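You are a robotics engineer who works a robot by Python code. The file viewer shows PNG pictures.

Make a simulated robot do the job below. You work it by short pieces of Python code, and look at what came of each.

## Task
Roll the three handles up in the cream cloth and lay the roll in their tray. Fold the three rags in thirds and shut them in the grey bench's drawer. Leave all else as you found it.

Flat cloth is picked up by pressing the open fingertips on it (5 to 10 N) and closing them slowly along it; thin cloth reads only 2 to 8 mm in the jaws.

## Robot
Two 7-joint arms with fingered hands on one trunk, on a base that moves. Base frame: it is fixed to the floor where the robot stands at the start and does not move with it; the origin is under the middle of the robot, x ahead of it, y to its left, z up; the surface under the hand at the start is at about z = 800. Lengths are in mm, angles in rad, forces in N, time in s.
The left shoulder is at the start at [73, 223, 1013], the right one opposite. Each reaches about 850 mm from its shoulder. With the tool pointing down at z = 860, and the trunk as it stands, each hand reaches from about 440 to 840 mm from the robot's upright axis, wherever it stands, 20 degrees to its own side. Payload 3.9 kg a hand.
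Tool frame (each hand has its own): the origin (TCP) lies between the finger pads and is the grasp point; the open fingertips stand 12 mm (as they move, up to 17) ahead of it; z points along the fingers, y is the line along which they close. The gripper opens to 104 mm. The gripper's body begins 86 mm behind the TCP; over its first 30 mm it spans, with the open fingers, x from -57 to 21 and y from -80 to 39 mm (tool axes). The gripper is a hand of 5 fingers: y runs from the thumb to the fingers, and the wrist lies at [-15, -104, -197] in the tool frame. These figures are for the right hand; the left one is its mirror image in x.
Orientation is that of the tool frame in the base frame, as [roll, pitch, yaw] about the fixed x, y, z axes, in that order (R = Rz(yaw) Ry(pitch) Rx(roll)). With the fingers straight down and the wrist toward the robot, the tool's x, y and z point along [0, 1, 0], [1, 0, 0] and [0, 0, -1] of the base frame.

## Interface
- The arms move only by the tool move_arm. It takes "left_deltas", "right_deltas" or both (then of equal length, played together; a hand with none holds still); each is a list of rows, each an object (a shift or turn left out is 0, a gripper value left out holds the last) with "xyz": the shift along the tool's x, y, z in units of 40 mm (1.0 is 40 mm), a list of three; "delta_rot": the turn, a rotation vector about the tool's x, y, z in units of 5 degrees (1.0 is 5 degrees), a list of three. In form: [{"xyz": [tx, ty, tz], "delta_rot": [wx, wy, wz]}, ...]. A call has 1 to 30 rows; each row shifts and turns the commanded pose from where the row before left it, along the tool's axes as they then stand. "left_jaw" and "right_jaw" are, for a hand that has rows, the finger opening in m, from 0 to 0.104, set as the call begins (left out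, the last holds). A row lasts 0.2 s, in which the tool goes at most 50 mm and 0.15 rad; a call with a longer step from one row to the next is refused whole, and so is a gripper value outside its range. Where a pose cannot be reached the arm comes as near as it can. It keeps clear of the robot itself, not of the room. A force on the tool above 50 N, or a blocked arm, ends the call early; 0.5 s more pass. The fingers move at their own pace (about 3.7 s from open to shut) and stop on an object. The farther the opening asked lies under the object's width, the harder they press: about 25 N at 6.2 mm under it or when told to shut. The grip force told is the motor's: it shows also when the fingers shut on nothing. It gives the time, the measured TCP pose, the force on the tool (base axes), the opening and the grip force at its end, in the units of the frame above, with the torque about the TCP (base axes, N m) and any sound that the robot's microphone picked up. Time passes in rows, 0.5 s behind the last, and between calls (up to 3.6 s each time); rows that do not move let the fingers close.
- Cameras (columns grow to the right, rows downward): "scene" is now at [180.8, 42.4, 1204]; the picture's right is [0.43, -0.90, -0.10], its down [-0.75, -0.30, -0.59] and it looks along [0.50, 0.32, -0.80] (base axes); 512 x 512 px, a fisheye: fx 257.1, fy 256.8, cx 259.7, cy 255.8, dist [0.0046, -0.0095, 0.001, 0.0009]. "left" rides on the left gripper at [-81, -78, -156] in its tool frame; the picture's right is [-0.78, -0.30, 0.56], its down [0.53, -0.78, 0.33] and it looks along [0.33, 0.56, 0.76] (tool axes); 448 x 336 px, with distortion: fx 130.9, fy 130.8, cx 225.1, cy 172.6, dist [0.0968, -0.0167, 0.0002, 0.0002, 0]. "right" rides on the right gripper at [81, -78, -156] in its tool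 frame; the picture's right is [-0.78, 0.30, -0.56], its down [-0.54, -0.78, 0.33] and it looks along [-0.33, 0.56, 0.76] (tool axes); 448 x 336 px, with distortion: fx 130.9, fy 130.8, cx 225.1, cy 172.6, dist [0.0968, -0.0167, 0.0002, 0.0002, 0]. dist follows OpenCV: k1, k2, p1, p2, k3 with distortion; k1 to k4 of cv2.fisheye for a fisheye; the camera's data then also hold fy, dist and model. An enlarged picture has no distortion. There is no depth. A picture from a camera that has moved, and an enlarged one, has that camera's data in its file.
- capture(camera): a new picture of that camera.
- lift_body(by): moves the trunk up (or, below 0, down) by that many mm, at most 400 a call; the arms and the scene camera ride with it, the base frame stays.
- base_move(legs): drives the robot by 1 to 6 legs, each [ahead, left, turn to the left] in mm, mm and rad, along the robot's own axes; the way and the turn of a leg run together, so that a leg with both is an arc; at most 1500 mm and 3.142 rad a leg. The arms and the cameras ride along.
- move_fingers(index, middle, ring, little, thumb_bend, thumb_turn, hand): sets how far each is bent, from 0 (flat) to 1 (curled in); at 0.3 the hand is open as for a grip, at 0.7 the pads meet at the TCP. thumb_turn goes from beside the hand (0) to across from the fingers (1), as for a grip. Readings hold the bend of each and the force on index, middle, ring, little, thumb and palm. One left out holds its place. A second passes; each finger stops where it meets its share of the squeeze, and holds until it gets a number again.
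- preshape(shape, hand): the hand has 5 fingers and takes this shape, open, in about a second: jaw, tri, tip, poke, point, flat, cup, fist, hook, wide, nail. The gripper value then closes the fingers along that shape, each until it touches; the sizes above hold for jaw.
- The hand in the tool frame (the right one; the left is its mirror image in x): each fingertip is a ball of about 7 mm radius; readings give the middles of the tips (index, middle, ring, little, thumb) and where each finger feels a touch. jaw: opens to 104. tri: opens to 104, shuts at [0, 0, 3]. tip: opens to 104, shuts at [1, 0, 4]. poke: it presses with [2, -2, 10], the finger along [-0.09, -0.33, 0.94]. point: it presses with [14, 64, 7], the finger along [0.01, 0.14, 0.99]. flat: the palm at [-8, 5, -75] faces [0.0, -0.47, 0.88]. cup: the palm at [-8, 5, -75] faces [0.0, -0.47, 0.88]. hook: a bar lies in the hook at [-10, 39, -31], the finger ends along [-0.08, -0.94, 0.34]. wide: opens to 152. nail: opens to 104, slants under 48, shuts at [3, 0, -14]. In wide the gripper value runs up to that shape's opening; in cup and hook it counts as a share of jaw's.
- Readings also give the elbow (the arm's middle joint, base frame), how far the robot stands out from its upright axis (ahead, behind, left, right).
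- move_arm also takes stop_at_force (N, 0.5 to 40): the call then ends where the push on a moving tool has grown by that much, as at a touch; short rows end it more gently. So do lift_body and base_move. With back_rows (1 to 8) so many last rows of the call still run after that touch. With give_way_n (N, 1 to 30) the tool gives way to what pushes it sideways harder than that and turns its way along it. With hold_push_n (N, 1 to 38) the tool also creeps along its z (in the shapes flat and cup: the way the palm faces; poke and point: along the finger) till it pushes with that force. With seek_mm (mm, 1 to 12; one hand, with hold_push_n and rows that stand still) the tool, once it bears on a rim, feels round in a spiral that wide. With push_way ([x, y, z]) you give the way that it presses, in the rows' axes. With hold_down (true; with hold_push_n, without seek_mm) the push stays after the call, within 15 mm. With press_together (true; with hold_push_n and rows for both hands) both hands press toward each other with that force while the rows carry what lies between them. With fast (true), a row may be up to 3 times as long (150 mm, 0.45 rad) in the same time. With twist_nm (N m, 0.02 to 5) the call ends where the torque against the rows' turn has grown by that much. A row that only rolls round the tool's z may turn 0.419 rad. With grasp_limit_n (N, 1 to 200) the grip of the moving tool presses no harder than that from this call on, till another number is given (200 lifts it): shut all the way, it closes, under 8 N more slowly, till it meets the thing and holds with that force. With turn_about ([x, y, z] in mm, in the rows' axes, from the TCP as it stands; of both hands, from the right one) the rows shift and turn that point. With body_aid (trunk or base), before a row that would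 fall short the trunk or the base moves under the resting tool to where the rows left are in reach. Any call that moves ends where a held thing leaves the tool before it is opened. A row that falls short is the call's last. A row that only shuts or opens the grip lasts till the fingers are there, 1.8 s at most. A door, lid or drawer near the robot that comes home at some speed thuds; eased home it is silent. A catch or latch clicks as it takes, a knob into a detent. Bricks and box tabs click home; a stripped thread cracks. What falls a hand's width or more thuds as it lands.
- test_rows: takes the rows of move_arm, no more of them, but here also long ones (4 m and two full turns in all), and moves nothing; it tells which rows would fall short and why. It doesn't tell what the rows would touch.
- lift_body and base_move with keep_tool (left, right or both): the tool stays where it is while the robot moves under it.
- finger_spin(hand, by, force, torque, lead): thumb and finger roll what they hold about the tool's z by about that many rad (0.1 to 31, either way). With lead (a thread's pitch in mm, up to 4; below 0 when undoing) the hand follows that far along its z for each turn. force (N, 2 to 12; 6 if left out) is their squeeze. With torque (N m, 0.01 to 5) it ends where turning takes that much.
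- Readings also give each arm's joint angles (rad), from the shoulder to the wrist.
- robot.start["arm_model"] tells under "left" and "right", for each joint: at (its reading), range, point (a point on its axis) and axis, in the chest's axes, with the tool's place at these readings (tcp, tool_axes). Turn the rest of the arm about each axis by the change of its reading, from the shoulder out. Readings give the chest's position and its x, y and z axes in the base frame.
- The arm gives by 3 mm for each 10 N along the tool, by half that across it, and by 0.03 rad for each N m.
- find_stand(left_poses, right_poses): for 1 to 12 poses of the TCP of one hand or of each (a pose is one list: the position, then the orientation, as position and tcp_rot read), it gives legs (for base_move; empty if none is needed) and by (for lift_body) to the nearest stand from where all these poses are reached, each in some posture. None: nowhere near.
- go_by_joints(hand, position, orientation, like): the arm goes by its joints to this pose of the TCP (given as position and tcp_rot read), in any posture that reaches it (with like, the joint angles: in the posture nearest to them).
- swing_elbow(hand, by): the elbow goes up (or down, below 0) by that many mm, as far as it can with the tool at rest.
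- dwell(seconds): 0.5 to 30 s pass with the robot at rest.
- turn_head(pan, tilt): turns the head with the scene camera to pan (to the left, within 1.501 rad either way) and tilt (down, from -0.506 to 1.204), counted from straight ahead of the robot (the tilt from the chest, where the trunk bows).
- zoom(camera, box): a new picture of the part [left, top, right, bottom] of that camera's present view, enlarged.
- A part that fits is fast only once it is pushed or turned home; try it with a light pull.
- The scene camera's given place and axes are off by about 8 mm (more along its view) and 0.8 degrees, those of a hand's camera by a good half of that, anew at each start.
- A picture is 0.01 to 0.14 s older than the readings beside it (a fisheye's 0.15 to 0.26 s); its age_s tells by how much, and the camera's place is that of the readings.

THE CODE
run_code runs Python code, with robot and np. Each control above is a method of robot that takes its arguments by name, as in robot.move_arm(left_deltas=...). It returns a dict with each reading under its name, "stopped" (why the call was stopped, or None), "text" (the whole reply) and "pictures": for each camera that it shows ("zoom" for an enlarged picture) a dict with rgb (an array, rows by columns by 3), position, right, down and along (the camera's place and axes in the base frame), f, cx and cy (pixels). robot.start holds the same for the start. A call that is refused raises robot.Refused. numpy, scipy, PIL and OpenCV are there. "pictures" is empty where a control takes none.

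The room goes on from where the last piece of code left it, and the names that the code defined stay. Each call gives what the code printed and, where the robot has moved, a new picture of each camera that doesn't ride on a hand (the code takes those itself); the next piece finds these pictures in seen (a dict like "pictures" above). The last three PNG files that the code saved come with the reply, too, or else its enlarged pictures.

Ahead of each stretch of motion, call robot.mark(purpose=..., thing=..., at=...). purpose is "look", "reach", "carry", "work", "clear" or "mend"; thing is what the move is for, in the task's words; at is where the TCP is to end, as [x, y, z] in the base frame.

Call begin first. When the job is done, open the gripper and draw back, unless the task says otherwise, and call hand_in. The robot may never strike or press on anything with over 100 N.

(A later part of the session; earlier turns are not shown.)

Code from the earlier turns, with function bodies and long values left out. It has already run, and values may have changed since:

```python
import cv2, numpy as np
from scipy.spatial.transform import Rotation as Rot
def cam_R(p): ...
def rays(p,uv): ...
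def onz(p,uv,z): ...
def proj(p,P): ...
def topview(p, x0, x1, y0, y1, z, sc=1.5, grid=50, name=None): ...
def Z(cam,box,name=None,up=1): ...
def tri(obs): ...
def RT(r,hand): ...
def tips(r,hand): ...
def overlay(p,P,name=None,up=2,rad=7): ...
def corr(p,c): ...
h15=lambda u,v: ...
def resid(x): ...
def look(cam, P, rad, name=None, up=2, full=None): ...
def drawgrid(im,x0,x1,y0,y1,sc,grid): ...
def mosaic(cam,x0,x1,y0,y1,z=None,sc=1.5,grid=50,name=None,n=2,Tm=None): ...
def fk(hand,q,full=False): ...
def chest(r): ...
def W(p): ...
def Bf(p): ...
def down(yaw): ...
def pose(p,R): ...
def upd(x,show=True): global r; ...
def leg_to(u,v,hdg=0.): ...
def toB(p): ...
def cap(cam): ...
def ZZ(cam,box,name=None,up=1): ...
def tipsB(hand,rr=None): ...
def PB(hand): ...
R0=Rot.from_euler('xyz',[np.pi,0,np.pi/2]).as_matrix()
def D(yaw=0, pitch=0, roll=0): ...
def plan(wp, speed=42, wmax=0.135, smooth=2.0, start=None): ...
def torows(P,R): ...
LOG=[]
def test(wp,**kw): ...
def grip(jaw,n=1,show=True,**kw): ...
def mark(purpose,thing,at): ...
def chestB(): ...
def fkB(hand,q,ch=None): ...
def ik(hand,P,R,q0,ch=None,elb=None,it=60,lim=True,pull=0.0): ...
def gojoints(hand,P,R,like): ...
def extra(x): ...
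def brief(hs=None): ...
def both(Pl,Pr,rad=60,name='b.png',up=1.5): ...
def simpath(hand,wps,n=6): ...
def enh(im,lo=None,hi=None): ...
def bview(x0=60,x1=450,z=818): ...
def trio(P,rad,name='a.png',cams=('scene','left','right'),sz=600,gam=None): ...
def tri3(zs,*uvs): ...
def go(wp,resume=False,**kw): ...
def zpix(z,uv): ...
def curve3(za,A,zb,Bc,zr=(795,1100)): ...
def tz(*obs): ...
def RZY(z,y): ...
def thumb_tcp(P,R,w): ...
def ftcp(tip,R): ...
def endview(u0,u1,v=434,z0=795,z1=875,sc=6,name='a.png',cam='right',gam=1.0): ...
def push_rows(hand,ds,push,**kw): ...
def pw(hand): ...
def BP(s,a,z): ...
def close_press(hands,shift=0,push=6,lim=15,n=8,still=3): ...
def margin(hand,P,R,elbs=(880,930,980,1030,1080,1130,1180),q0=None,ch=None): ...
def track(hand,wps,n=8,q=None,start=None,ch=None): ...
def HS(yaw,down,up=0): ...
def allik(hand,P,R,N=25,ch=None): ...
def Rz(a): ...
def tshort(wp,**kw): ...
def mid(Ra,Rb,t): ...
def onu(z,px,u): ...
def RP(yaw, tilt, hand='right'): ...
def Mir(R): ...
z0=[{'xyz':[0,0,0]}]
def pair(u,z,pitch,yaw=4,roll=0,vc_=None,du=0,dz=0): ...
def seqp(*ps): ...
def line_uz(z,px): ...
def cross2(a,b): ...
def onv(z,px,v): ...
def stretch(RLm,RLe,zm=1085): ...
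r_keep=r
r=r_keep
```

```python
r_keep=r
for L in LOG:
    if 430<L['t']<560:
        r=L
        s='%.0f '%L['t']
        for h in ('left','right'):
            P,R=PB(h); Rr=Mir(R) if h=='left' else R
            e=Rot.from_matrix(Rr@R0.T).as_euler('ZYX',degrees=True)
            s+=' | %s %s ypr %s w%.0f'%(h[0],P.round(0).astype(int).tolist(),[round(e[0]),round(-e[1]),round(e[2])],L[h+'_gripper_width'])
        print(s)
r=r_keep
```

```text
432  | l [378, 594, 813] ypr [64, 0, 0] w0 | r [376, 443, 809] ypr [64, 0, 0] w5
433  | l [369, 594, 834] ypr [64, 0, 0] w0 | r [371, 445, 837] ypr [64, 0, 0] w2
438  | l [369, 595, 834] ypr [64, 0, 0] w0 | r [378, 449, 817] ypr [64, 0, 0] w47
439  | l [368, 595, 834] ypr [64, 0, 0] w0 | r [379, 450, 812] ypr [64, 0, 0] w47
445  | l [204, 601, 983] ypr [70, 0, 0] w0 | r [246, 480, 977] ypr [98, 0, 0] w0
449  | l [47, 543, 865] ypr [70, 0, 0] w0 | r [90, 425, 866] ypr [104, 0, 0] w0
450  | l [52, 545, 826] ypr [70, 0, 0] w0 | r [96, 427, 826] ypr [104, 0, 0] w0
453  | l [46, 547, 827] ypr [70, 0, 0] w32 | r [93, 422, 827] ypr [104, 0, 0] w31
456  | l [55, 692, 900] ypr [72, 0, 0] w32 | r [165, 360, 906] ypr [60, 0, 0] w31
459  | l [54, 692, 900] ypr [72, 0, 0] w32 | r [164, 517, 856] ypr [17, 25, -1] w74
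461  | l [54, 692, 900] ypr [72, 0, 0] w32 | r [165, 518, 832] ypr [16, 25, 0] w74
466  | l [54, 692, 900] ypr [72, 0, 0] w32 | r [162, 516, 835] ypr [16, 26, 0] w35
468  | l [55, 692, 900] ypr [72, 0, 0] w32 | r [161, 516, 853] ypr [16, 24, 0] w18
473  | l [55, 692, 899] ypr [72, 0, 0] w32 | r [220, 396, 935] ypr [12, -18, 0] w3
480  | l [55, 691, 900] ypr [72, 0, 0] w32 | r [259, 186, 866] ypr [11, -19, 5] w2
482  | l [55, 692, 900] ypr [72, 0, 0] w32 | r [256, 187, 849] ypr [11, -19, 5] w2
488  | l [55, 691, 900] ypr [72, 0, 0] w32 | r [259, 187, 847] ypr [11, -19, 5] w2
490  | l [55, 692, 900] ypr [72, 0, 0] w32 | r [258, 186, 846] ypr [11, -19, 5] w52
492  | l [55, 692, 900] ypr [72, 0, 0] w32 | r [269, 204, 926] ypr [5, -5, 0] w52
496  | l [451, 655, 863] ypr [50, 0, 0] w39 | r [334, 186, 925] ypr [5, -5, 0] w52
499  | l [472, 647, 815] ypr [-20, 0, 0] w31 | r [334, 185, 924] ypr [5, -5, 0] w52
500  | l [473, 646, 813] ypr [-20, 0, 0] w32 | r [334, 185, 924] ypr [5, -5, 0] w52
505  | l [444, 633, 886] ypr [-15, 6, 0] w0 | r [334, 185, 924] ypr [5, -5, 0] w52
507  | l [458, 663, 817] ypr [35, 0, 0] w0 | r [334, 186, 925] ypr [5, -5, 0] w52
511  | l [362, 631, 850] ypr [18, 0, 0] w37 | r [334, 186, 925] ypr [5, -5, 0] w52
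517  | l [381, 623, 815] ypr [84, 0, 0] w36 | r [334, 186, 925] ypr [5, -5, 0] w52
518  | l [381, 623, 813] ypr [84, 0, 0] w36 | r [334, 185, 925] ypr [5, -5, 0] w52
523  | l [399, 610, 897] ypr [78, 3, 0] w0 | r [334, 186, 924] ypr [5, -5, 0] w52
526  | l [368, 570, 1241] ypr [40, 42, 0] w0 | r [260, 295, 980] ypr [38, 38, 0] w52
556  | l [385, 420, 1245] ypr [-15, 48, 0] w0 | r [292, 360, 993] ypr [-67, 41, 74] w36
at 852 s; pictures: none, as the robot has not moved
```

```python
vc=527; hw=108.5
def pr(u,z,p,roll=14,**k): return pair(u,z,p,yaw=12,roll=roll,**k)
wp=seqp(pr(228,1105,13),pr(275,1045,11),pr(340,992,9),pr(400,958,8),pr(452,942,8))
ok=tshort(wp,speed=20); print(ok)
if ok:
    mark('work','purple rag',wp['right'][-1][0])
    x=go(wp,speed=[22,20,20,18,14])
    z=trio((320,520,830),230,'a.png',cams=('scene','right'),sz=750)
```

```text
20 every row is in reach
True
t 856.4 stopped None base [-286.74  475.59] -0.001
  left [450.38 635.31 940.7 ] y [0.97, -0.2, 0.13] z [0.08, -0.27, -0.96] F [0.01 0.1  0.5 ] w 0.0 g 17.6 ff [0.0, 0.0, 0.0, 0.0, 0.1, 0.0] elb [  38.  790. 1106.] q [1.34, 0.34, -1.08, 0.7, 1.31, -0.83, 0.07]
  right [452.47 418.87 943.  ] y [0.97, 0.21, 0.14] z [0.08, 0.27, -0.96] F [ 0.1  -0.82 -0.2 ] w 0.0 g 18.2 ff [0.0, 0.0, 0.1, 0.0, 0.1, 0.0] elb [  58.  216. 1163.] q [1.57, 0.16, -1.8, 0.63, 1.78, -0.58, 0.29]
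offsets [   0  750 1759]
at 857 s; pictures: scene, a.png
```

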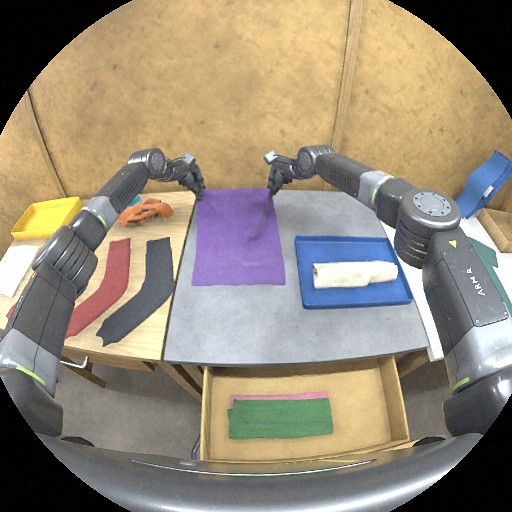

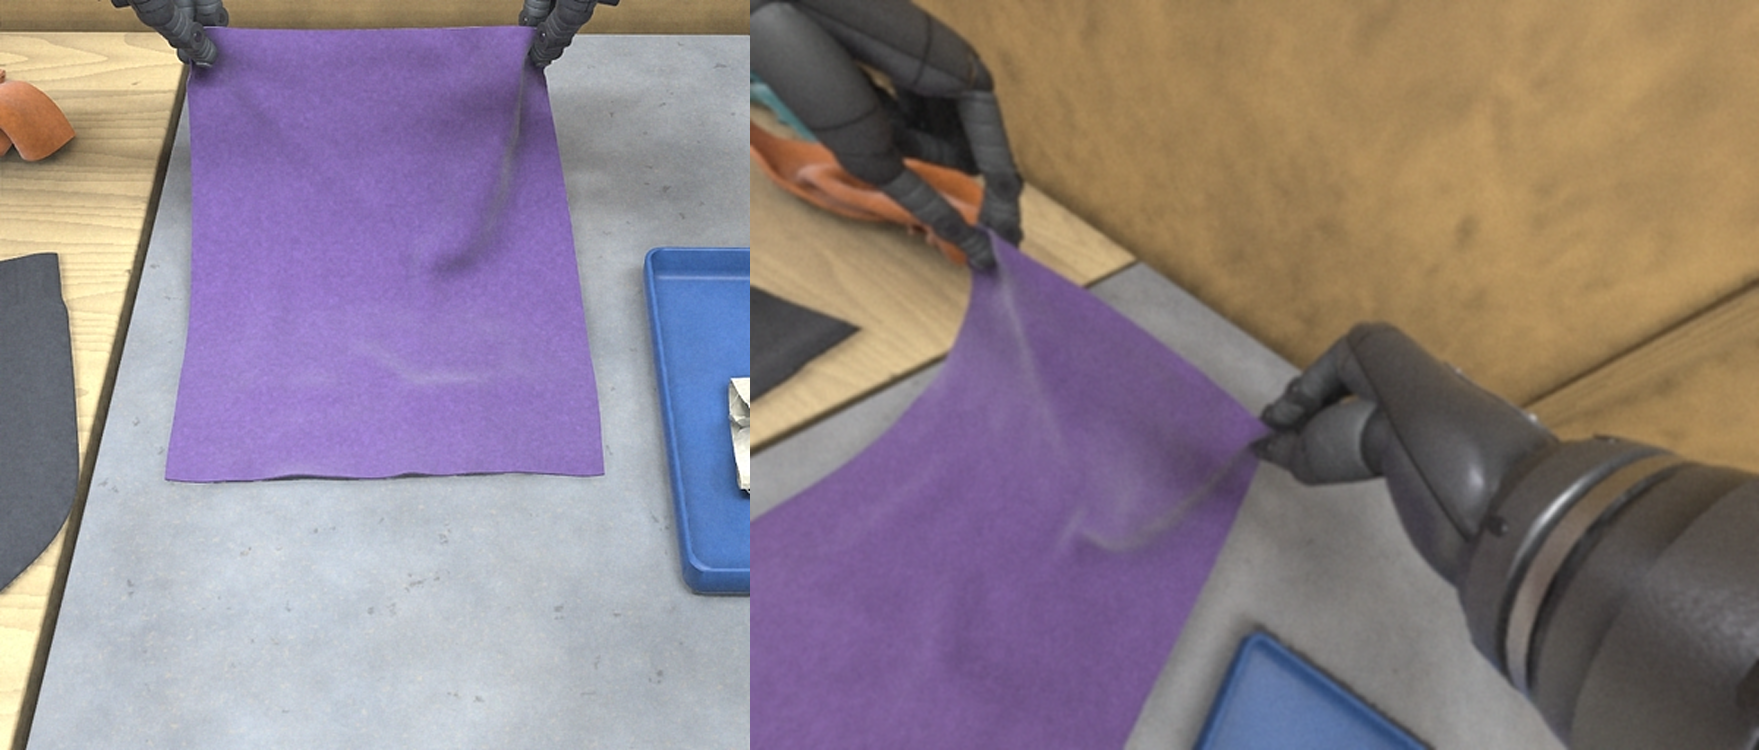

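```python
for px in ((165,480),(604,474),(380,478)): print(onz(z[0],zpix(z[0],px),803))
# side edges in 3D, for the length
cR=curve3(z[0],[(596,380),(585,300),(575,230),(562,160),(550,100)],z[1],[(1125,748),(1165,665),(1200,590),(1235,520),(1262,462)]); print(cR)
cL=curve3(z[0],[(183,370),(189,320),(191,260),(192,200),(191,140),(188,85)],z[1],[(750,518),(820,478),(880,440),(930,385),(960,330),(975,275)]); print(cL)
```

```text
[[215.42 643.26 803.  ]]
[[218.61 385.25 803.  ]]
[[216.31 517.53 803.  ]]
[[297.25 383.22 795.     2.23]
 [313.96 393.6  852.     0.09]
 [331.76 401.62 894.     0.02]
 [381.88 407.26 906.     0.02]
 [452.88 410.59 898.     0.04]]
[[292.37 643.22 811.5    0.09]
 [338.75 647.33 807.     0.11]
 [378.67 649.38 822.5    0.07]
 [407.97 648.46 849.5    0.16]
 [430.3  646.87 882.     0.16]
 [447.01 645.86 913.5    0.94]]
at 857 s; pictures: none, as the robot has not moved
```

```python
vc=526; hw=108.5
wp=seqp(pr(410,968,10),pr(363,984,13),pr(309,988,17),pr(235,958,24),pr(200,918,29,13),pr(170,876,34,12),pr(150,845,38,12))
ok=tshort(wp,speed=20); print(ok)
if ok:
    mark('work','purple rag',wp['right'][-1][0])
    x=go(wp,speed=[22,24,24,24,20,16,12])
    z=trio((240,515,820),200,'a.png',cams=('scene','right'),sz=750)
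    z2=trio((250,515,820),200,'b.png',cams=('left',),sz=650)
```

```text
21 every row is in reach
True
t 862.1 stopped None base [-286.74  475.59] -0.001
  left [150.82 633.63 843.9 ] y [0.77, -0.17, 0.61] z [0.55, -0.32, -0.77] F [0.42 0.15 1.1 ] w 0.0 g 18.3 ff [0.0, 0.1, 0.1, 0.0, 0.0, 0.0] elb [-225.  958.  984.] q [0.18, 0.96, -0.83, 2.12, -0.57, -0.54, 1.57]
  right [150.09 418.06 844.6 ] y [0.77, 0.17, 0.61] z [0.54, 0.33, -0.77] F [ 0.19 -0.12 -0.7 ] w 0.0 g 18.5 ff [0.0, 0.0, 0.1, 0.0, 0.0, 0.0] elb [ -37.   48. 1062.] q [1.17, 0.72, -2.01, 2.1, -0.6, -1.16, 2.08]
offsets [   0  750 1759]
offsets [  0 874]
at 862 s; pictures: scene, a.png, b.png
```

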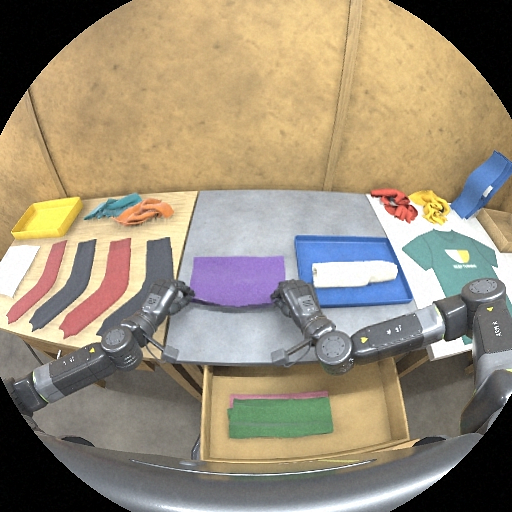

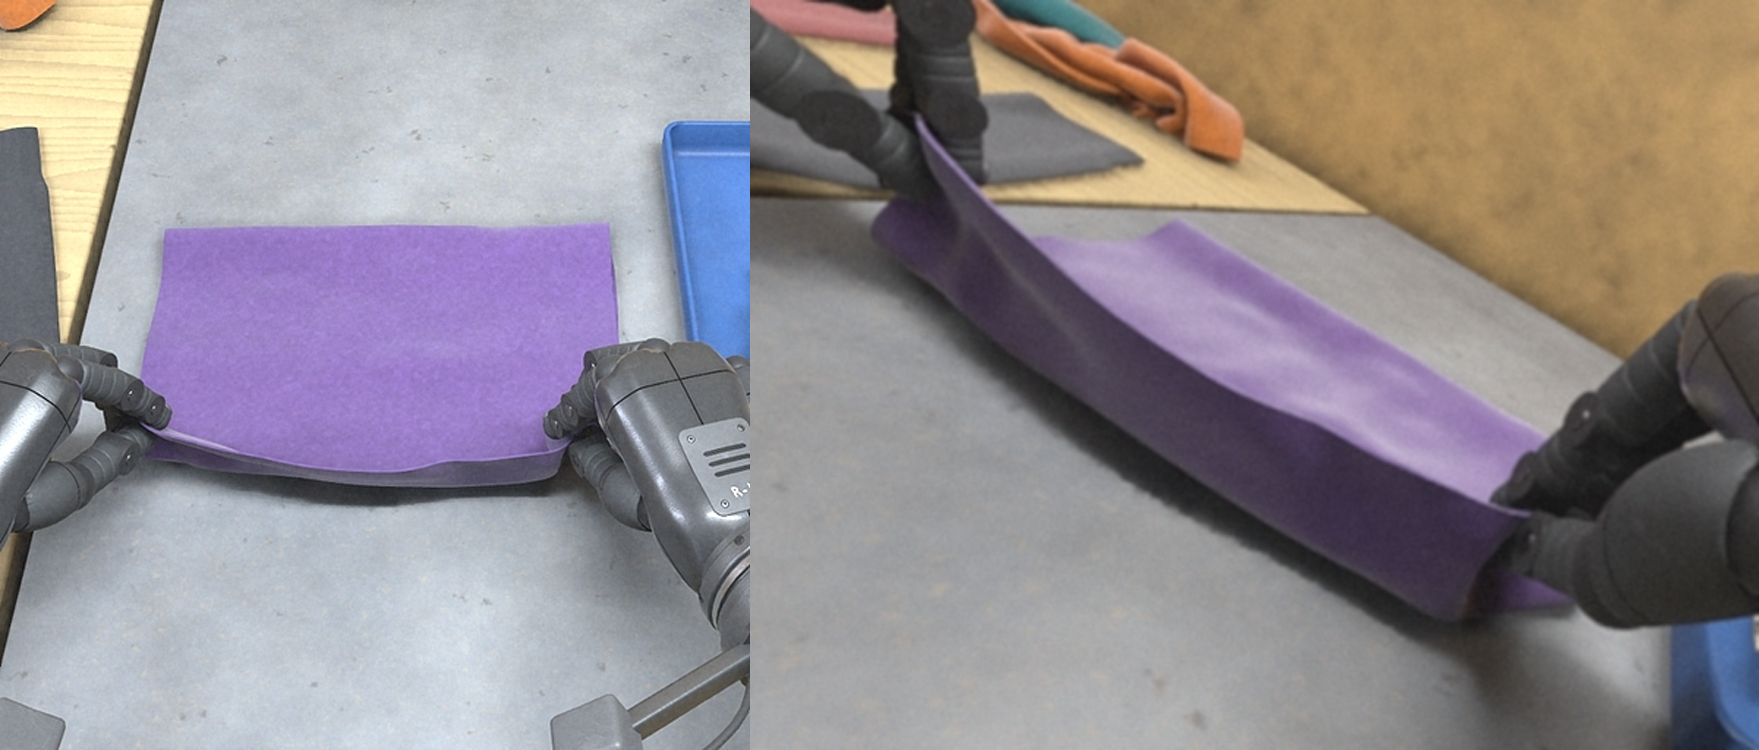

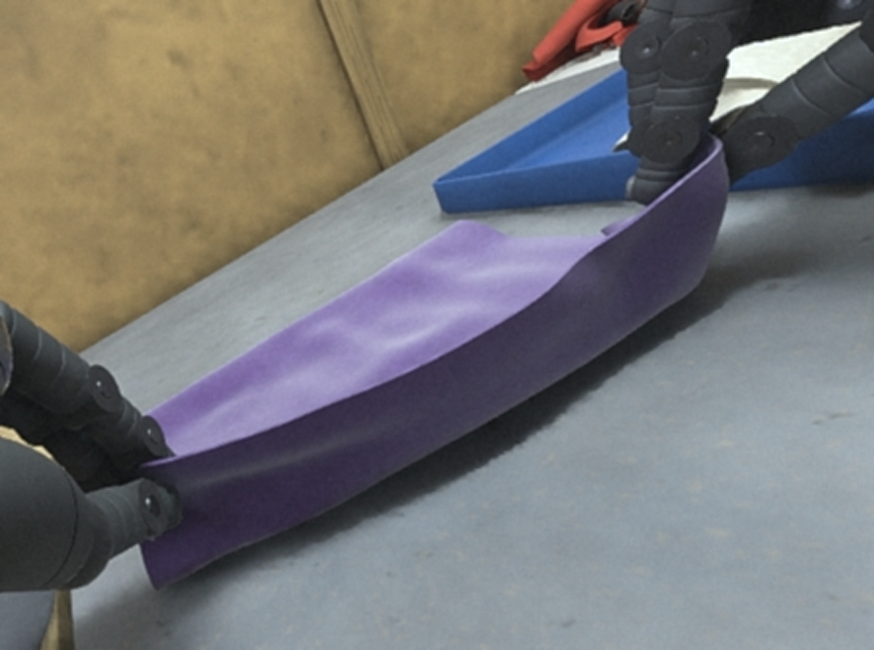

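```python
for px in ((165,228),(609,224),(380,225)): print(onz(z[0],zpix(z[0],px),818))
print(tri3(z,(165,229),(1180,222)))
print(tz((z[0],(608,226)),(z2[0],(470,221))) if False else '')
print(onz(z[0],zpix(z[0],(380,487)),806), onz(z[0],zpix(z[0],(145,458)),806))
```

```text
[[305.08 647.44 818.  ]]
[[307.78 385.66 818.  ]]
[[307.22 521.32 818.  ]]
(array([307.99, 649.33, 813.13]), array([0.69, 0.69]))

[[139.74 514.37 806.  ]] [[157.34 636.48 806.  ]]
at 862 s; pictures: none, as the robot has not moved
```

```python
wp=seqp(pr(132,830,42,11),pr(118,821,44,10))
ok=tshort(wp,speed=10); print(ok)
if ok:
    mark('work','purple rag',wp['right'][-1][0])
    x=go(wp,speed=10)
    z=trio((220,515,820),200,'a.png',cams=('scene','right'),sz=700)
    print(tipsB('left')[[0,1,4]].round(0),tipsB('right')[[0,1,4]].round(0))
```

```text
7 every row is in reach
True
t 863.9 stopped None base [-286.74  475.59] -0.001
  left [118.17 634.61 821.5 ] y [0.7, -0.15, 0.7] z [0.64, -0.32, -0.7] F [0.42 0.15 0.9 ] w 0.0 g 18.6 ff [0.0, 0.0, 0.0, 0.0, 0.0, 0.0] elb [-284.  935.  954.] q [-0.11, 0.85, -0.65, 2.09, -1.06, -0.47, 1.8]
  right [117.1  417.06 821.4 ] y [0.7, 0.15, 0.7] z [0.64, 0.31, -0.71] F [ 0.31  0.06 -0.7 ] w 0.0 g 17.7 ff [0.1, 0.0, 0.0, 0.0, 0.0, 0.1] elb [ -51.   58. 1026.] q [1.03, 0.68, -2.07, 2.06, -0.84, -1.32, 2.1]
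offsets [   0  700 1642]
[[123. 625. 824.]
 [122. 643. 816.]
 [116. 631. 817.]] [[119. 425. 821.]
 [123. 410. 816.]
 [116. 416. 816.]]
at 864 s; pictures: scene, a.png
```

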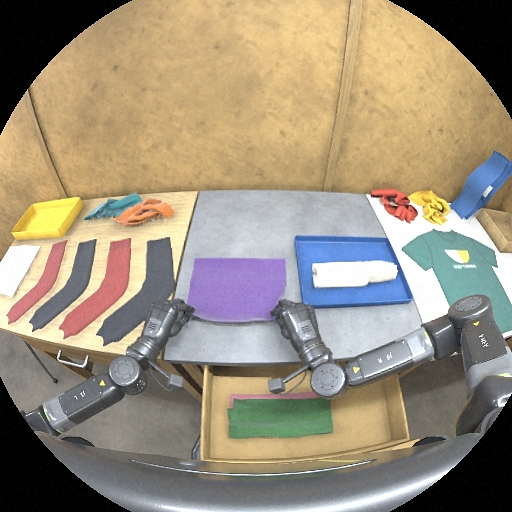

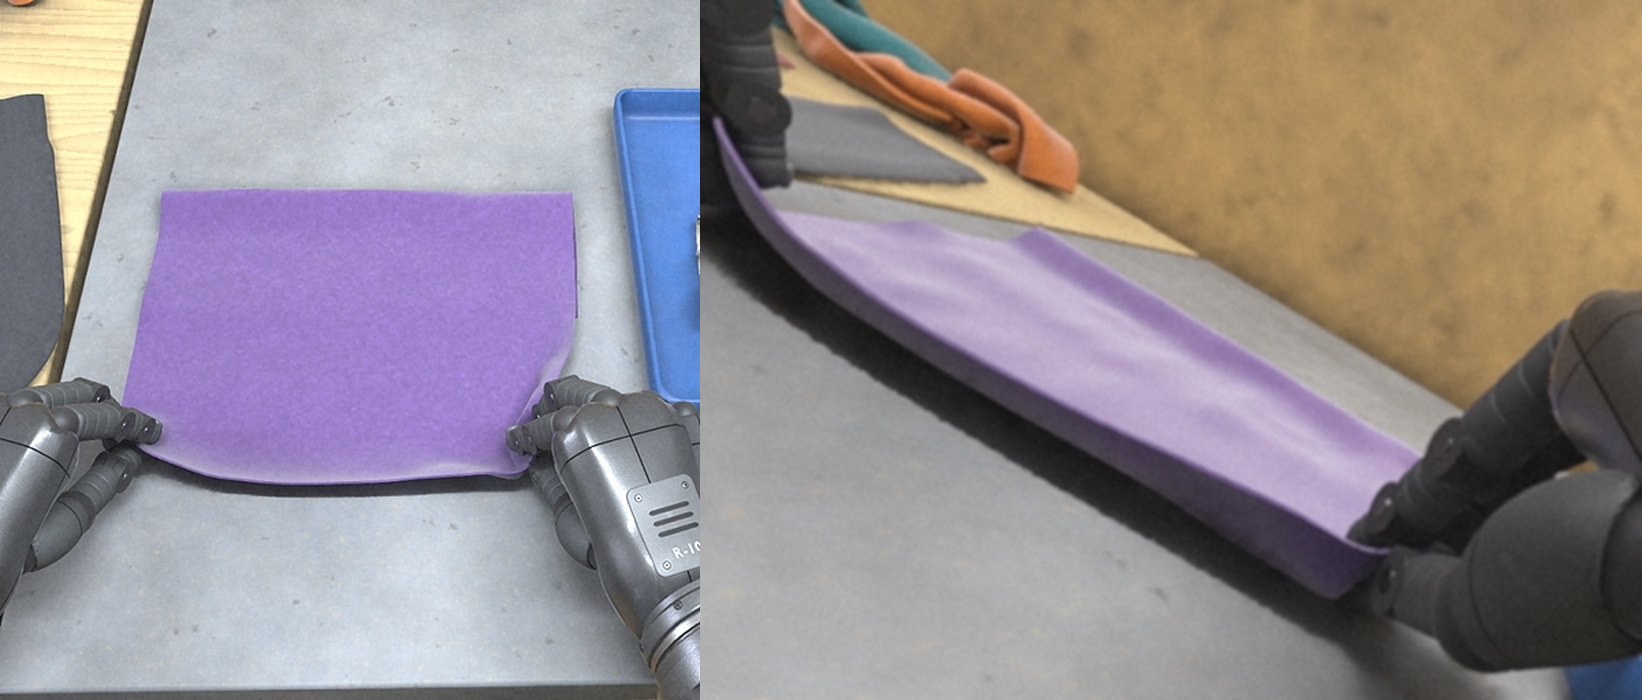

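```python
mark('clear','purple rag',(78,395,835))
x=grip({'left':30,'right':30},n=4,show=False); print(x['stopped'])
hw=128; a=pr(80,830,38,9); hw=126; b=pr(84,868,26,6)
wp=seqp(a,b)
x=go(wp,speed=[14,20],resume=True)
z=trio((215,515,810),200,'a.png',cams=('scene',),sz=800)
```

```text
None
t 867.9 stopped None base [-286.74  475.59] -0.001
  left [ 84.23 652.08 865.9 ] y [0.88, -0.19, 0.44] z [0.4, -0.19, -0.9] F [0.22 0.17 0.5 ] w 31.4 g 0.0 ff [0.1, 0.0, 0.0, 0.0, 0.1, 0.1] elb [-233.  985. 1025.] q [0.17, 1.12, -0.82, 2.42, -0.2, -0.87, 1.3]
  right [ 82.54 400.84 865.5 ] y [0.88, 0.19, 0.43] z [0.4, 0.19, -0.9] F [ 0.37 -0.25 -0.6 ] w 30.4 g 0.2 ff [0.0, 0.0, 0.0, 0.0, 0.1, 0.1] elb [ -40.   38. 1074.] q [1.21, 0.76, -1.98, 2.39, -0.26, -1.38, 1.82]
offsets [  0 800]
at 868 s; pictures: scene, a.png
```

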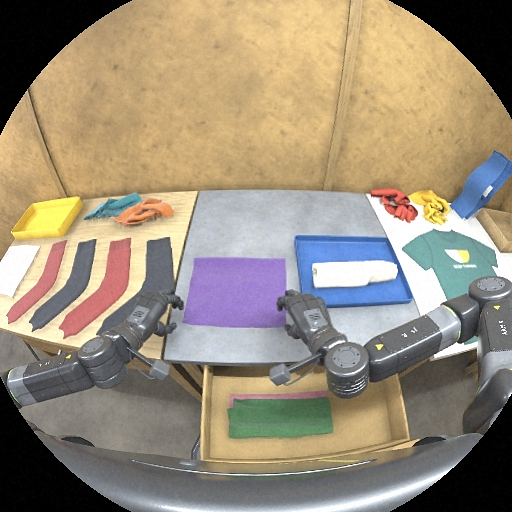

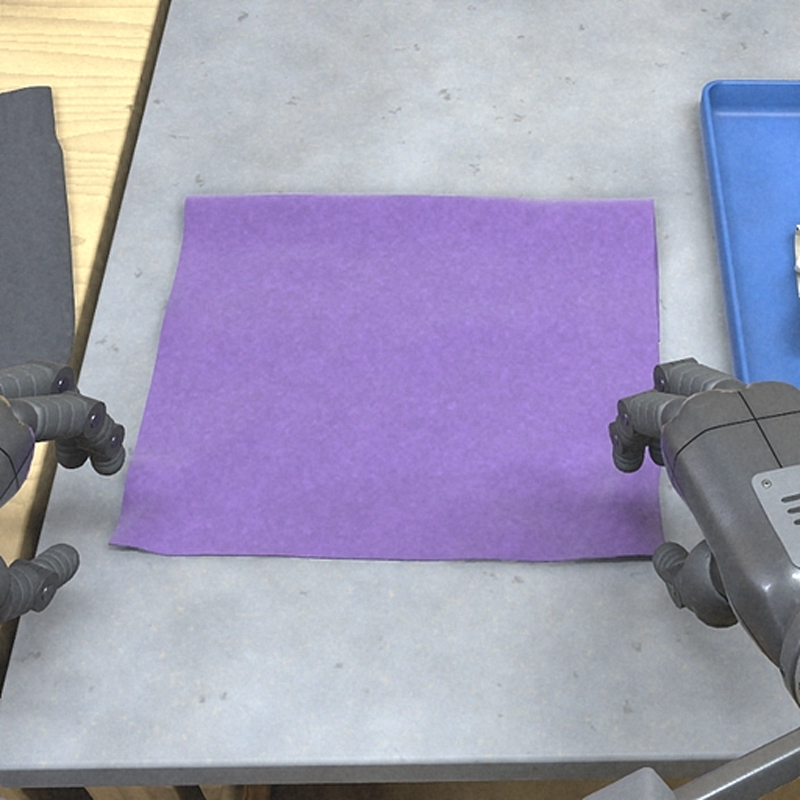

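```python
for px,zz_ in (((186,198),814),((653,201),814),((400,195),814),((109,545),806),((662,559),803),((400,558),803),((659,342),803),((150,375),803)): print(px,onz(z[0],zpix(z[0],px),zz_))
# how the green one was pinched
r_keep=r
for L in LOG:
    if 736<L['t']<764:
        r=L
        print(round(L['t'],1),tipsB('left')[[0,1,4]].round(0).tolist(),tipsB('right')[[0,1,4]].round(0).tolist(),np.round(L['left_contact_force'],1),np.round(L['right_contact_force'],1),L['left_gripper_width'],L['right_gripper_width'],L['left_gripper_force'])
r=r_keep
```

```text
(186, 198) [[303.28 646.99 814.  ]]
(653, 201) [[300.56 381.61 814.  ]]
(400, 195) [[305.35 525.84 814.  ]]
(109, 545) [[ 95.85 651.46 806.  ]]
(662, 559) [[ 88.49 393.4  803.  ]]
(400, 558) [[ 89.86 515.89 803.  ]]
(659, 342) [[211.11 384.6  803.  ]]
(150, 375) [[191.62 649.88 803.  ]]
738.5 [[387.0, 606.0, 811.0], [388.0, 624.0, 812.0], [329.0, 622.0, 812.0]] [[383.0, 428.0, 811.0], [385.0, 411.0, 811.0], [324.0, 416.0, 811.0]] [-0.2  0.4  0.4] [ 0.7  0.1 -0.2] 41.9 44.8 0.0
745.3 [[357.0, 611.0, 820.0], [359.0, 629.0, 818.0], [354.0, 620.0, 819.0]] [[352.0, 426.0, 820.0], [354.0, 409.0, 818.0], [349.0, 416.0, 818.0]] [ 0.2 -0.1  0.1] [ 0.4  0.1 -0.6] 0.0 0.0 18.5
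747.4 [[402.0, 605.0, 850.0], [405.0, 623.0, 850.0], [314.0, 624.0, 850.0]] [[398.0, 430.0, 850.0], [399.0, 413.0, 850.0], [309.0, 415.0, 850.0]] [0.  0.1 0.3] [ 0.4  0.  -0.6] 73.9 76.8 0.0
749.2 [[413.0, 606.0, 811.0], [417.0, 623.0, 810.0], [327.0, 626.0, 814.0]] [[406.0, 428.0, 810.0], [406.0, 412.0, 811.0], [318.0, 416.0, 813.0]] [-0.2  0.1  0.4] [ 0.3 -0.1 -0.3] 73.9 76.8 0.1
758.4 [[362.0, 611.0, 857.0], [361.0, 628.0, 859.0], [349.0, 618.0, 860.0]] [[360.0, 427.0, 858.0], [360.0, 408.0, 858.0], [345.0, 418.0, 860.0]] [0.  0.2 0.1] [ 0.   0.  -0.6] 1.0 3.5 18.1
762.3 [[293.0, 611.0, 941.0], [293.0, 629.0, 942.0], [280.0, 619.0, 942.0]] [[296.0, 426.0, 942.0], [296.0, 407.0, 942.0], [281.0, 416.0, 943.0]] [ 0.2 -0.1  0.2] [ 0.5  0.5 -0.6] 1.0 3.5 18.0
at 868 s; pictures: none, as the robot has not moved
```

```python
vc=517; hw=112; a=pair(140,872,12,yaw=7,roll=2); hw=102; b=pair(196,848,2); c=pair(200,817,0)
wp=seqp(a,b,c)
ok=tshort(wp,speed=20); print(ok)
if ok:
    mark('reach','purple rag',c['right'][0])
    x=go(wp,jaw=74,speed=[20,20,10])
    print(tipsB('left')[[0,1,4]].round(0),tipsB('right')[[0,1,4]].round(0))
    z=trio((205,515,810),200,'a.png',cams=('scene',),sz=800)
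```

```text
10 every row is in reach
True
t 871.5 stopped None base [-286.74  475.59] -0.001
  left [199.21 619.54 816.  ] y [1.0, -0.07, -0.0] z [-0.0, 0.0, -1.0] F [0.14 0.28 0.4 ] w 73.0 g 0.1 ff [0.1, 0.1, 0.0, 0.0, 0.0, 0.0] elb [-89. 878. 970.] q [0.7, 0.63, -0.94, 1.89, 0.41, -1.35, 0.9]
  right [200.88 413.94 817.7 ] y [1.0, 0.07, 0.01] z [0.01, 0.0, -1.0] F [ 0.15 -0.42 -0.8 ] w 75.2 g 0.2 ff [0.0, 0.0, 0.1, 0.0, 0.0, 0.0] elb [  19.  111. 1102.] q [1.37, 0.5, -1.79, 1.81, 0.6, -1.19, 1.53]
[[243. 609. 812.]
 [244. 626. 812.]
 [154. 622. 813.]] [[245. 426. 814.]
 [245. 409. 814.]
 [155. 411. 814.]]
offsets [  0 800]
at 872 s; pictures: scene, a.png
```

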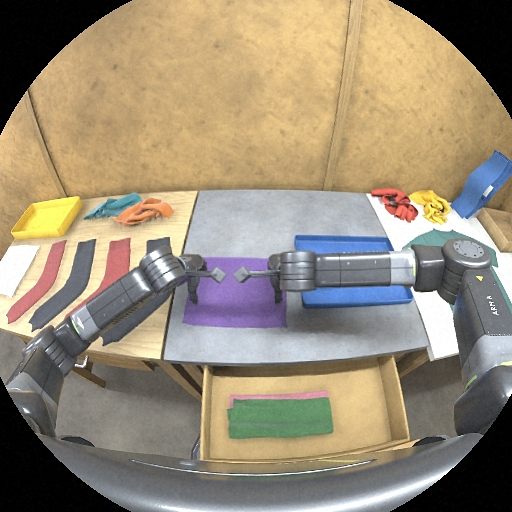

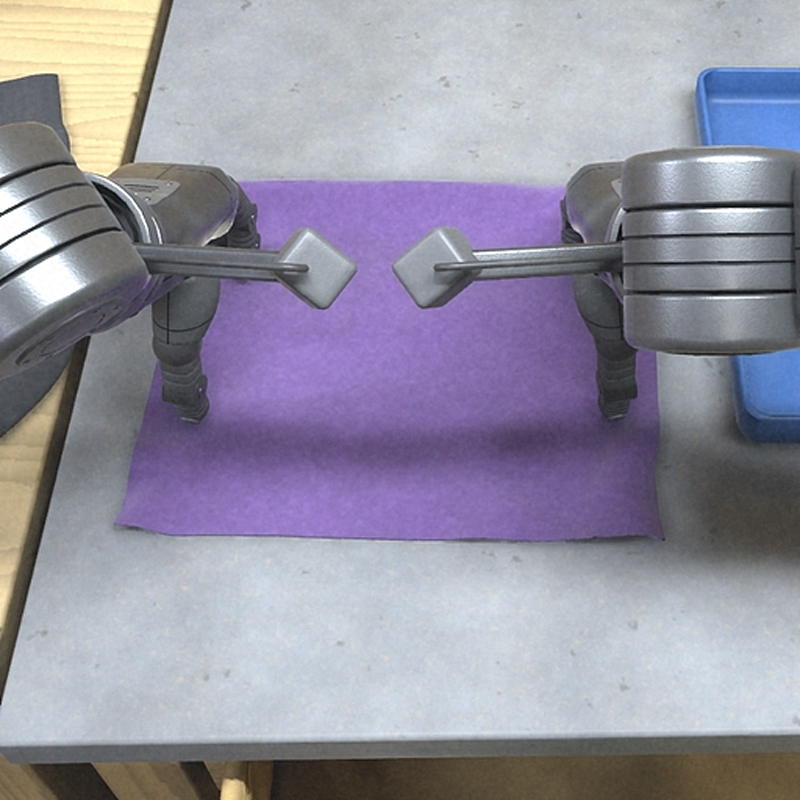

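```python
mark('work','purple rag',(200,415,812))
x=robot.move_arm(left_deltas=z0*6,right_deltas=z0*6,hold_push_n=8); upd(x,False); brief()
x=robot.move_arm(left_deltas=z0*11,right_deltas=z0*11,left_jaw=0.022,right_jaw=0.022,hold_push_n=8,grasp_limit_n=18); upd(x,False); brief()
print(tipsB('left')[[0,1,4]].round(0),tipsB('right')[[0,1,4]].round(0))
zl=trio((200,615,820),90,'a.png',cams=('left',),sz=520,gam=0.7)
zr=trio((200,415,820),90,'b.png',cams=('right',),sz=520,gam=0.7)
z=trio((205,515,810),200,'c.png',cams=('scene',),sz=700)
```

```text
t 872.9 stopped None base [-286.74  475.59] -0.001
  left [200.22 618.7  811.9 ] y [1.0, -0.07, 0.01] z [0.01, -0.0, -1.0] F [0.41 0.85 8.5 ] w 73.0 g 0.1 ff [0.0, 0.0, 0.0, 0.0, 0.0, 0.0] elb [-91. 876. 967.] q [0.69, 0.63, -0.94, 1.88, 0.38, -1.33, 0.9]
  right [201.88 414.62 812.1 ] y [1.0, 0.07, 0.01] z [0.01, 0.0, -1.0] F [-0.67 -0.52  8.2 ] w 74.6 g 0.0 ff [0.0, 0.1, 0.1, 0.0, 0.0, 0.0] elb [  20.  112. 1098.] q [1.35, 0.49, -1.8, 1.79, 0.57, -1.18, 1.53]
t 876.9 stopped None base [-286.74  475.59] -0.001
  left [200.24 618.9  812.2 ] y [1.0, -0.07, 0.01] z [0.01, -0.0, -1.0] F [1.42 0.83 7.5 ] w 12.2 g 0.7 ff [0.0, 0.1, 0.0, 0.0, 0.1, 0.0] elb [-91. 876. 967.] q [0.69, 0.63, -0.94, 1.88, 0.39, -1.33, 0.9]
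  right [202.66 415.23 812.2 ] y [1.0, 0.07, 0.01] z [0.01, 0.0, -1.0] F [ 1.61 -0.01  8.4 ] w 7.0 g 0.5 ff [0.0, 0.1, 0.1, 0.0, 0.0, 0.0] elb [  20.  112. 1098.] q [1.35, 0.49, -1.79, 1.79, 0.58, -1.18, 1.53]
[[210. 609. 809.]
 [212. 627. 810.]
 [186. 620. 808.]] [[208. 424. 809.]
 [211. 407. 809.]
 [190. 414. 809.]]
offsets [  0 700]
offsets [  0 700]
offsets [  0 700]
at 877 s; pictures: scene, a.png, b.png, c.png
```

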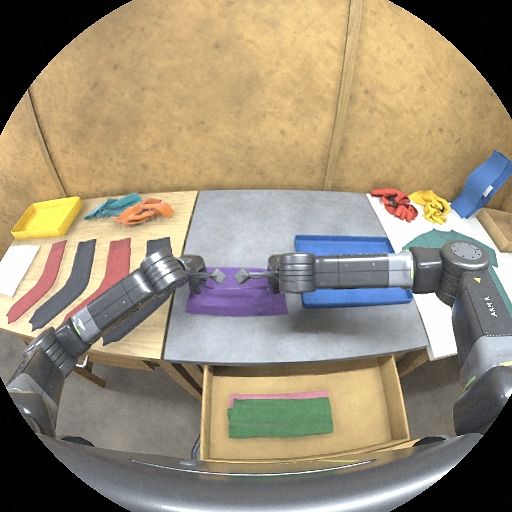

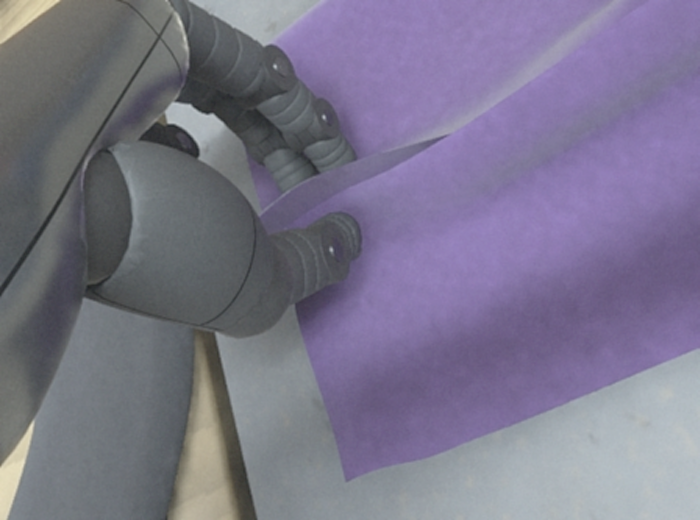

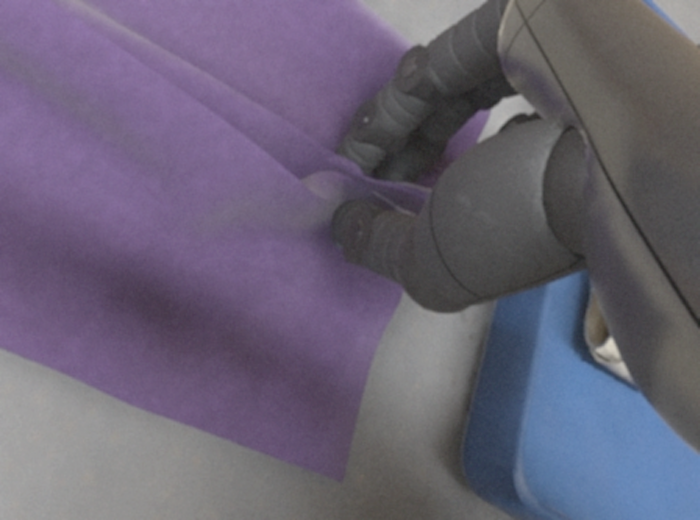

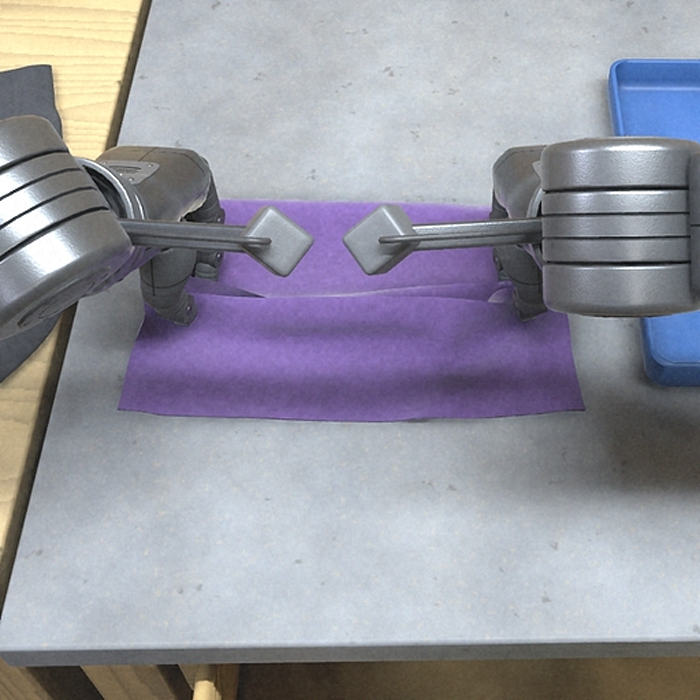

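```python
zl=trio((200,605,822),55,'a.png',cams=('left','right'),sz=650,gam=0.6)
zr=trio((200,428,822),55,'b.png',cams=('right','left'),sz=650,gam=0.6)
z=trio((200,515,815),125,'c.png',cams=('scene',),sz=1100)
```

```text
offsets [   0  874 1748]
offsets [   0  874 1748]
offsets [   0 1100]
at 877 s; pictures: a.png, b.png, c.png
```

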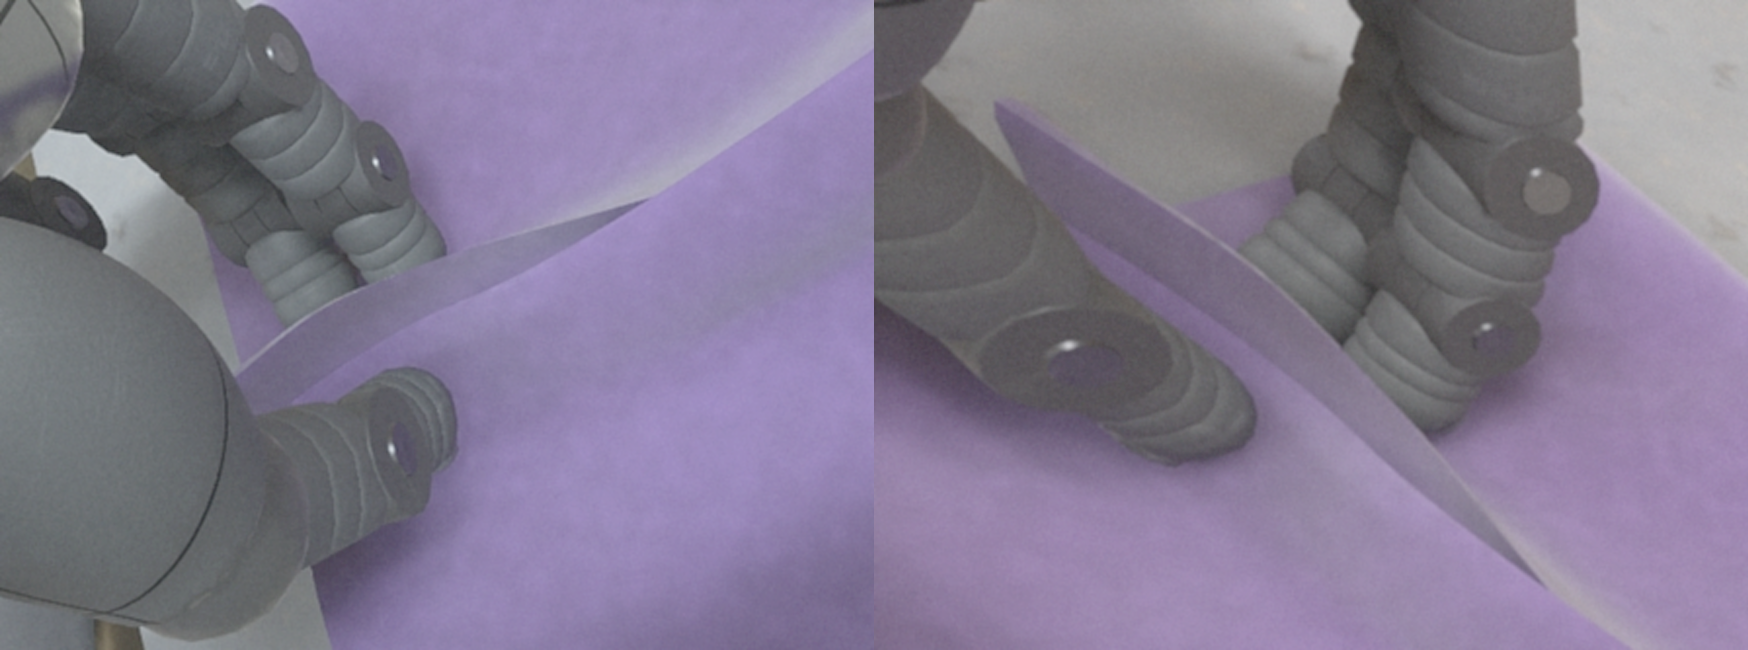

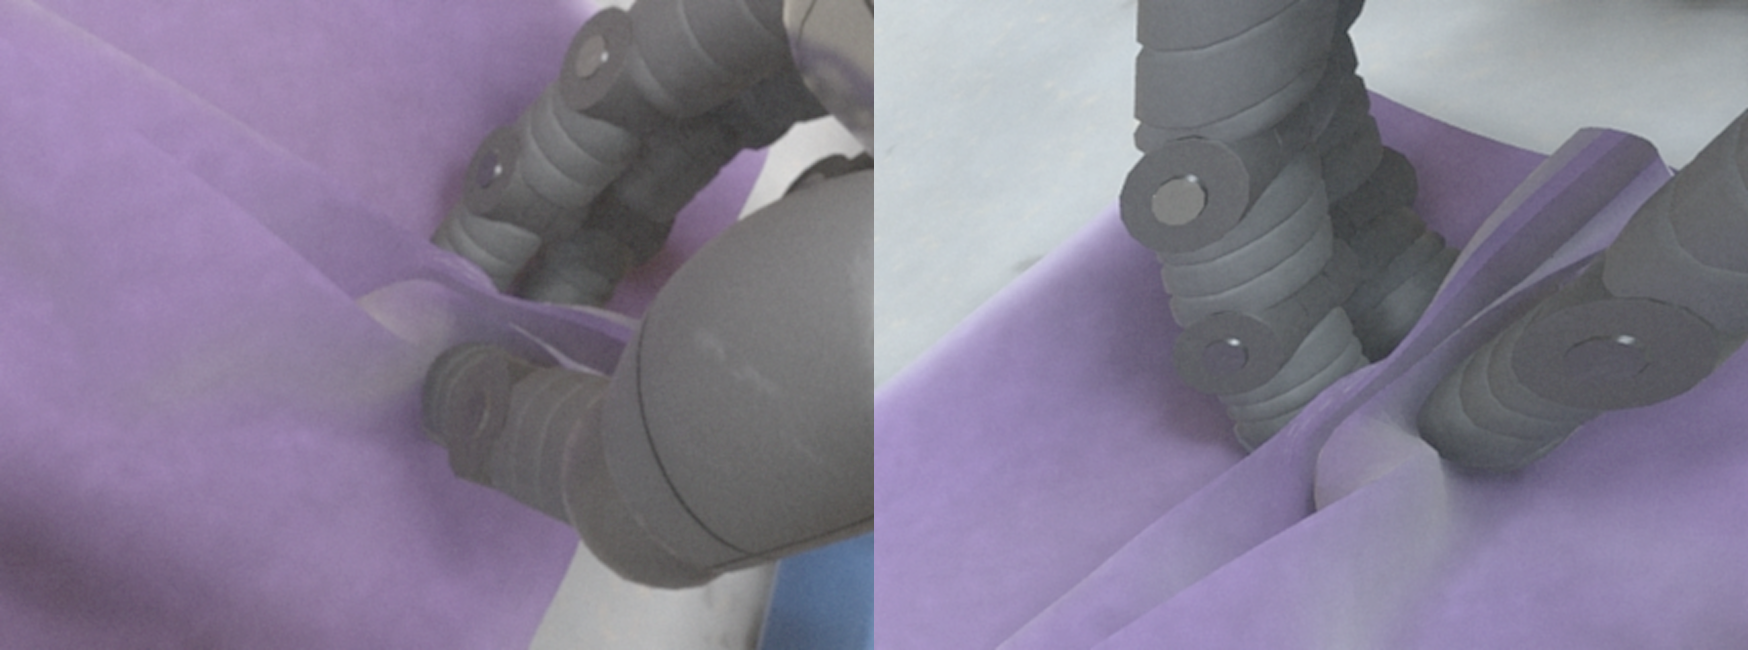

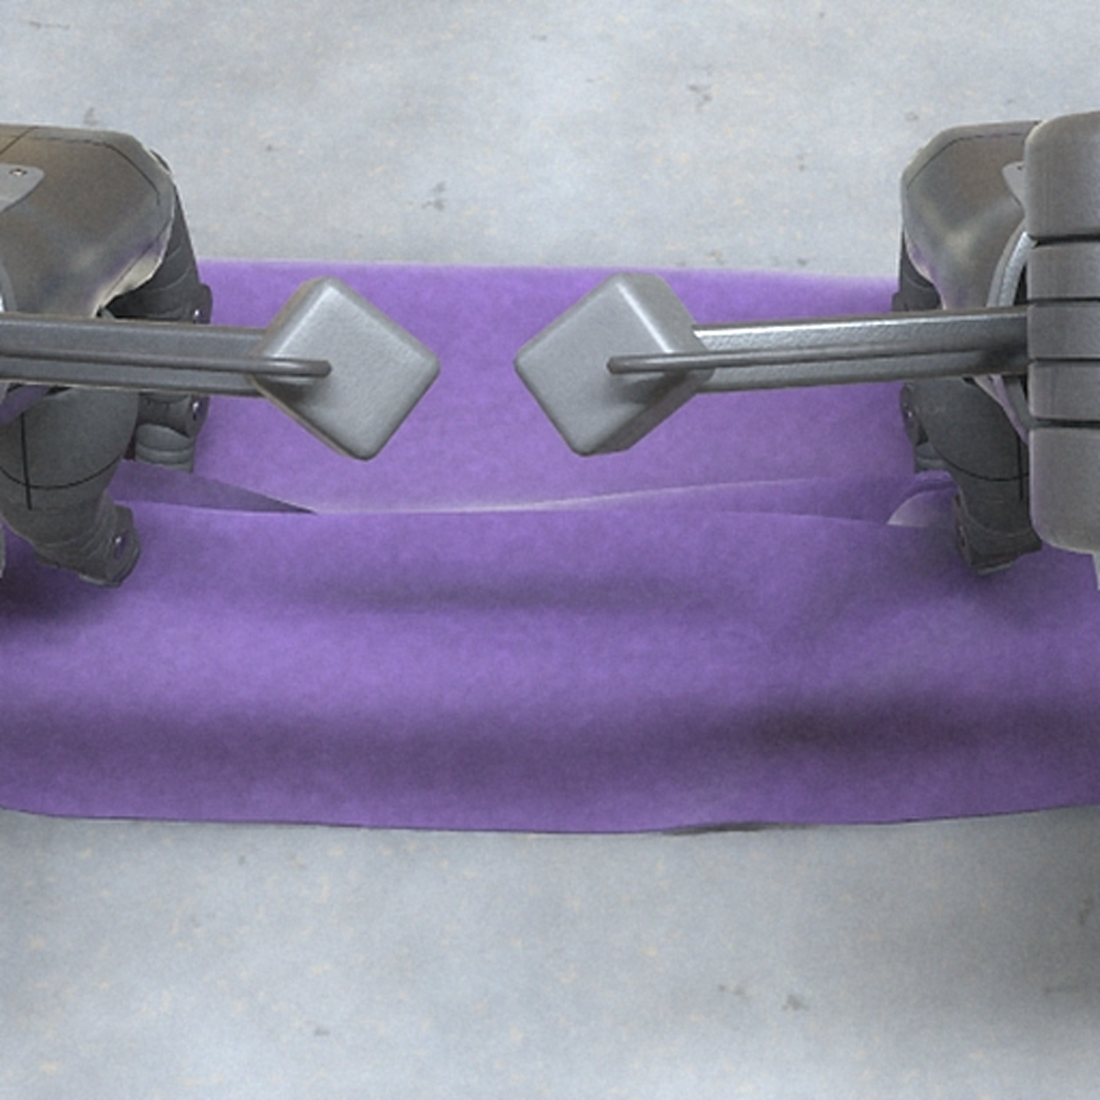

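```python
mark('mend','purple rag',(200,415,812))
x=robot.move_arm(left_deltas=z0*13,right_deltas=z0*13,left_jaw=0.080,right_jaw=0.080,hold_push_n=6); upd(x,False); brief()
x=go(seqp(pair(199,828,0)),speed=10,resume=True)
print(tipsB('left')[[0,1,4]].round(0),tipsB('right')[[0,1,4]].round(0))
zl=trio((200,600,805),140,'a.png',cams=('left',),sz=560,gam=0.7)
zr=trio((200,430,805),140,'b.png',cams=('right',),sz=560,gam=0.7)
z=trio((205,515,810),200,'c.png',cams=('scene',),sz=800)
```

```text
t 880.5 stopped None base [-286.74  475.59] -0.001
  left [201.01 618.6  812.3 ] y [1.0, -0.07, 0.01] z [0.01, -0.0, -1.0] F [1.22 0.05 6.  ] w 53.8 g 0.5 ff [0.1, 0.0, 0.1, 0.0, 0.1, 0.0] elb [-91. 876. 967.] q [0.69, 0.63, -0.94, 1.88, 0.39, -1.33, 0.9]
  right [202.24 415.08 812.2 ] y [1.0, 0.07, 0.01] z [0.01, 0.0, -1.0] F [ 0.67 -0.29  6.7 ] w 67.8 g 0.2 ff [0.0, 0.1, 0.0, 0.0, 0.0, 0.1] elb [  20.  112. 1098.] q [1.35, 0.49, -1.79, 1.79, 0.58, -1.18, 1.53]
t 881.7 stopped None base [-286.74  475.59] -0.001
  left [197.68 619.33 824.1 ] y [1.0, -0.07, -0.01] z [-0.01, 0.0, -1.0] F [0.31 0.06 0.1 ] w 76.8 g 0.2 ff [0.0, 0.0, 0.1, 0.0, 0.0, 0.0] elb [-87. 877. 971.] q [0.71, 0.63, -0.92, 1.91, 0.43, -1.38, 0.89]
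  right [198.21 414.29 824.  ] y [1.0, 0.07, -0.0] z [-0.0, 0.0, -1.0] F [ 0.62  0.12 -0.4 ] w 80.3 g 0.1 ff [0.0, 0.0, 0.0, 0.0, 0.0, 0.0] elb [  19.  109. 1103.] q [1.37, 0.5, -1.78, 1.82, 0.61, -1.21, 1.52]
[[245. 608. 820.]
 [245. 625. 820.]
 [150. 623. 822.]] [[244. 426. 820.]
 [245. 408. 820.]
 [151. 412. 821.]]
offsets [  0 753]
offsets [  0 753]
offsets [  0 800]
at 882 s; pictures: scene, a.png, b.png, c.png
```

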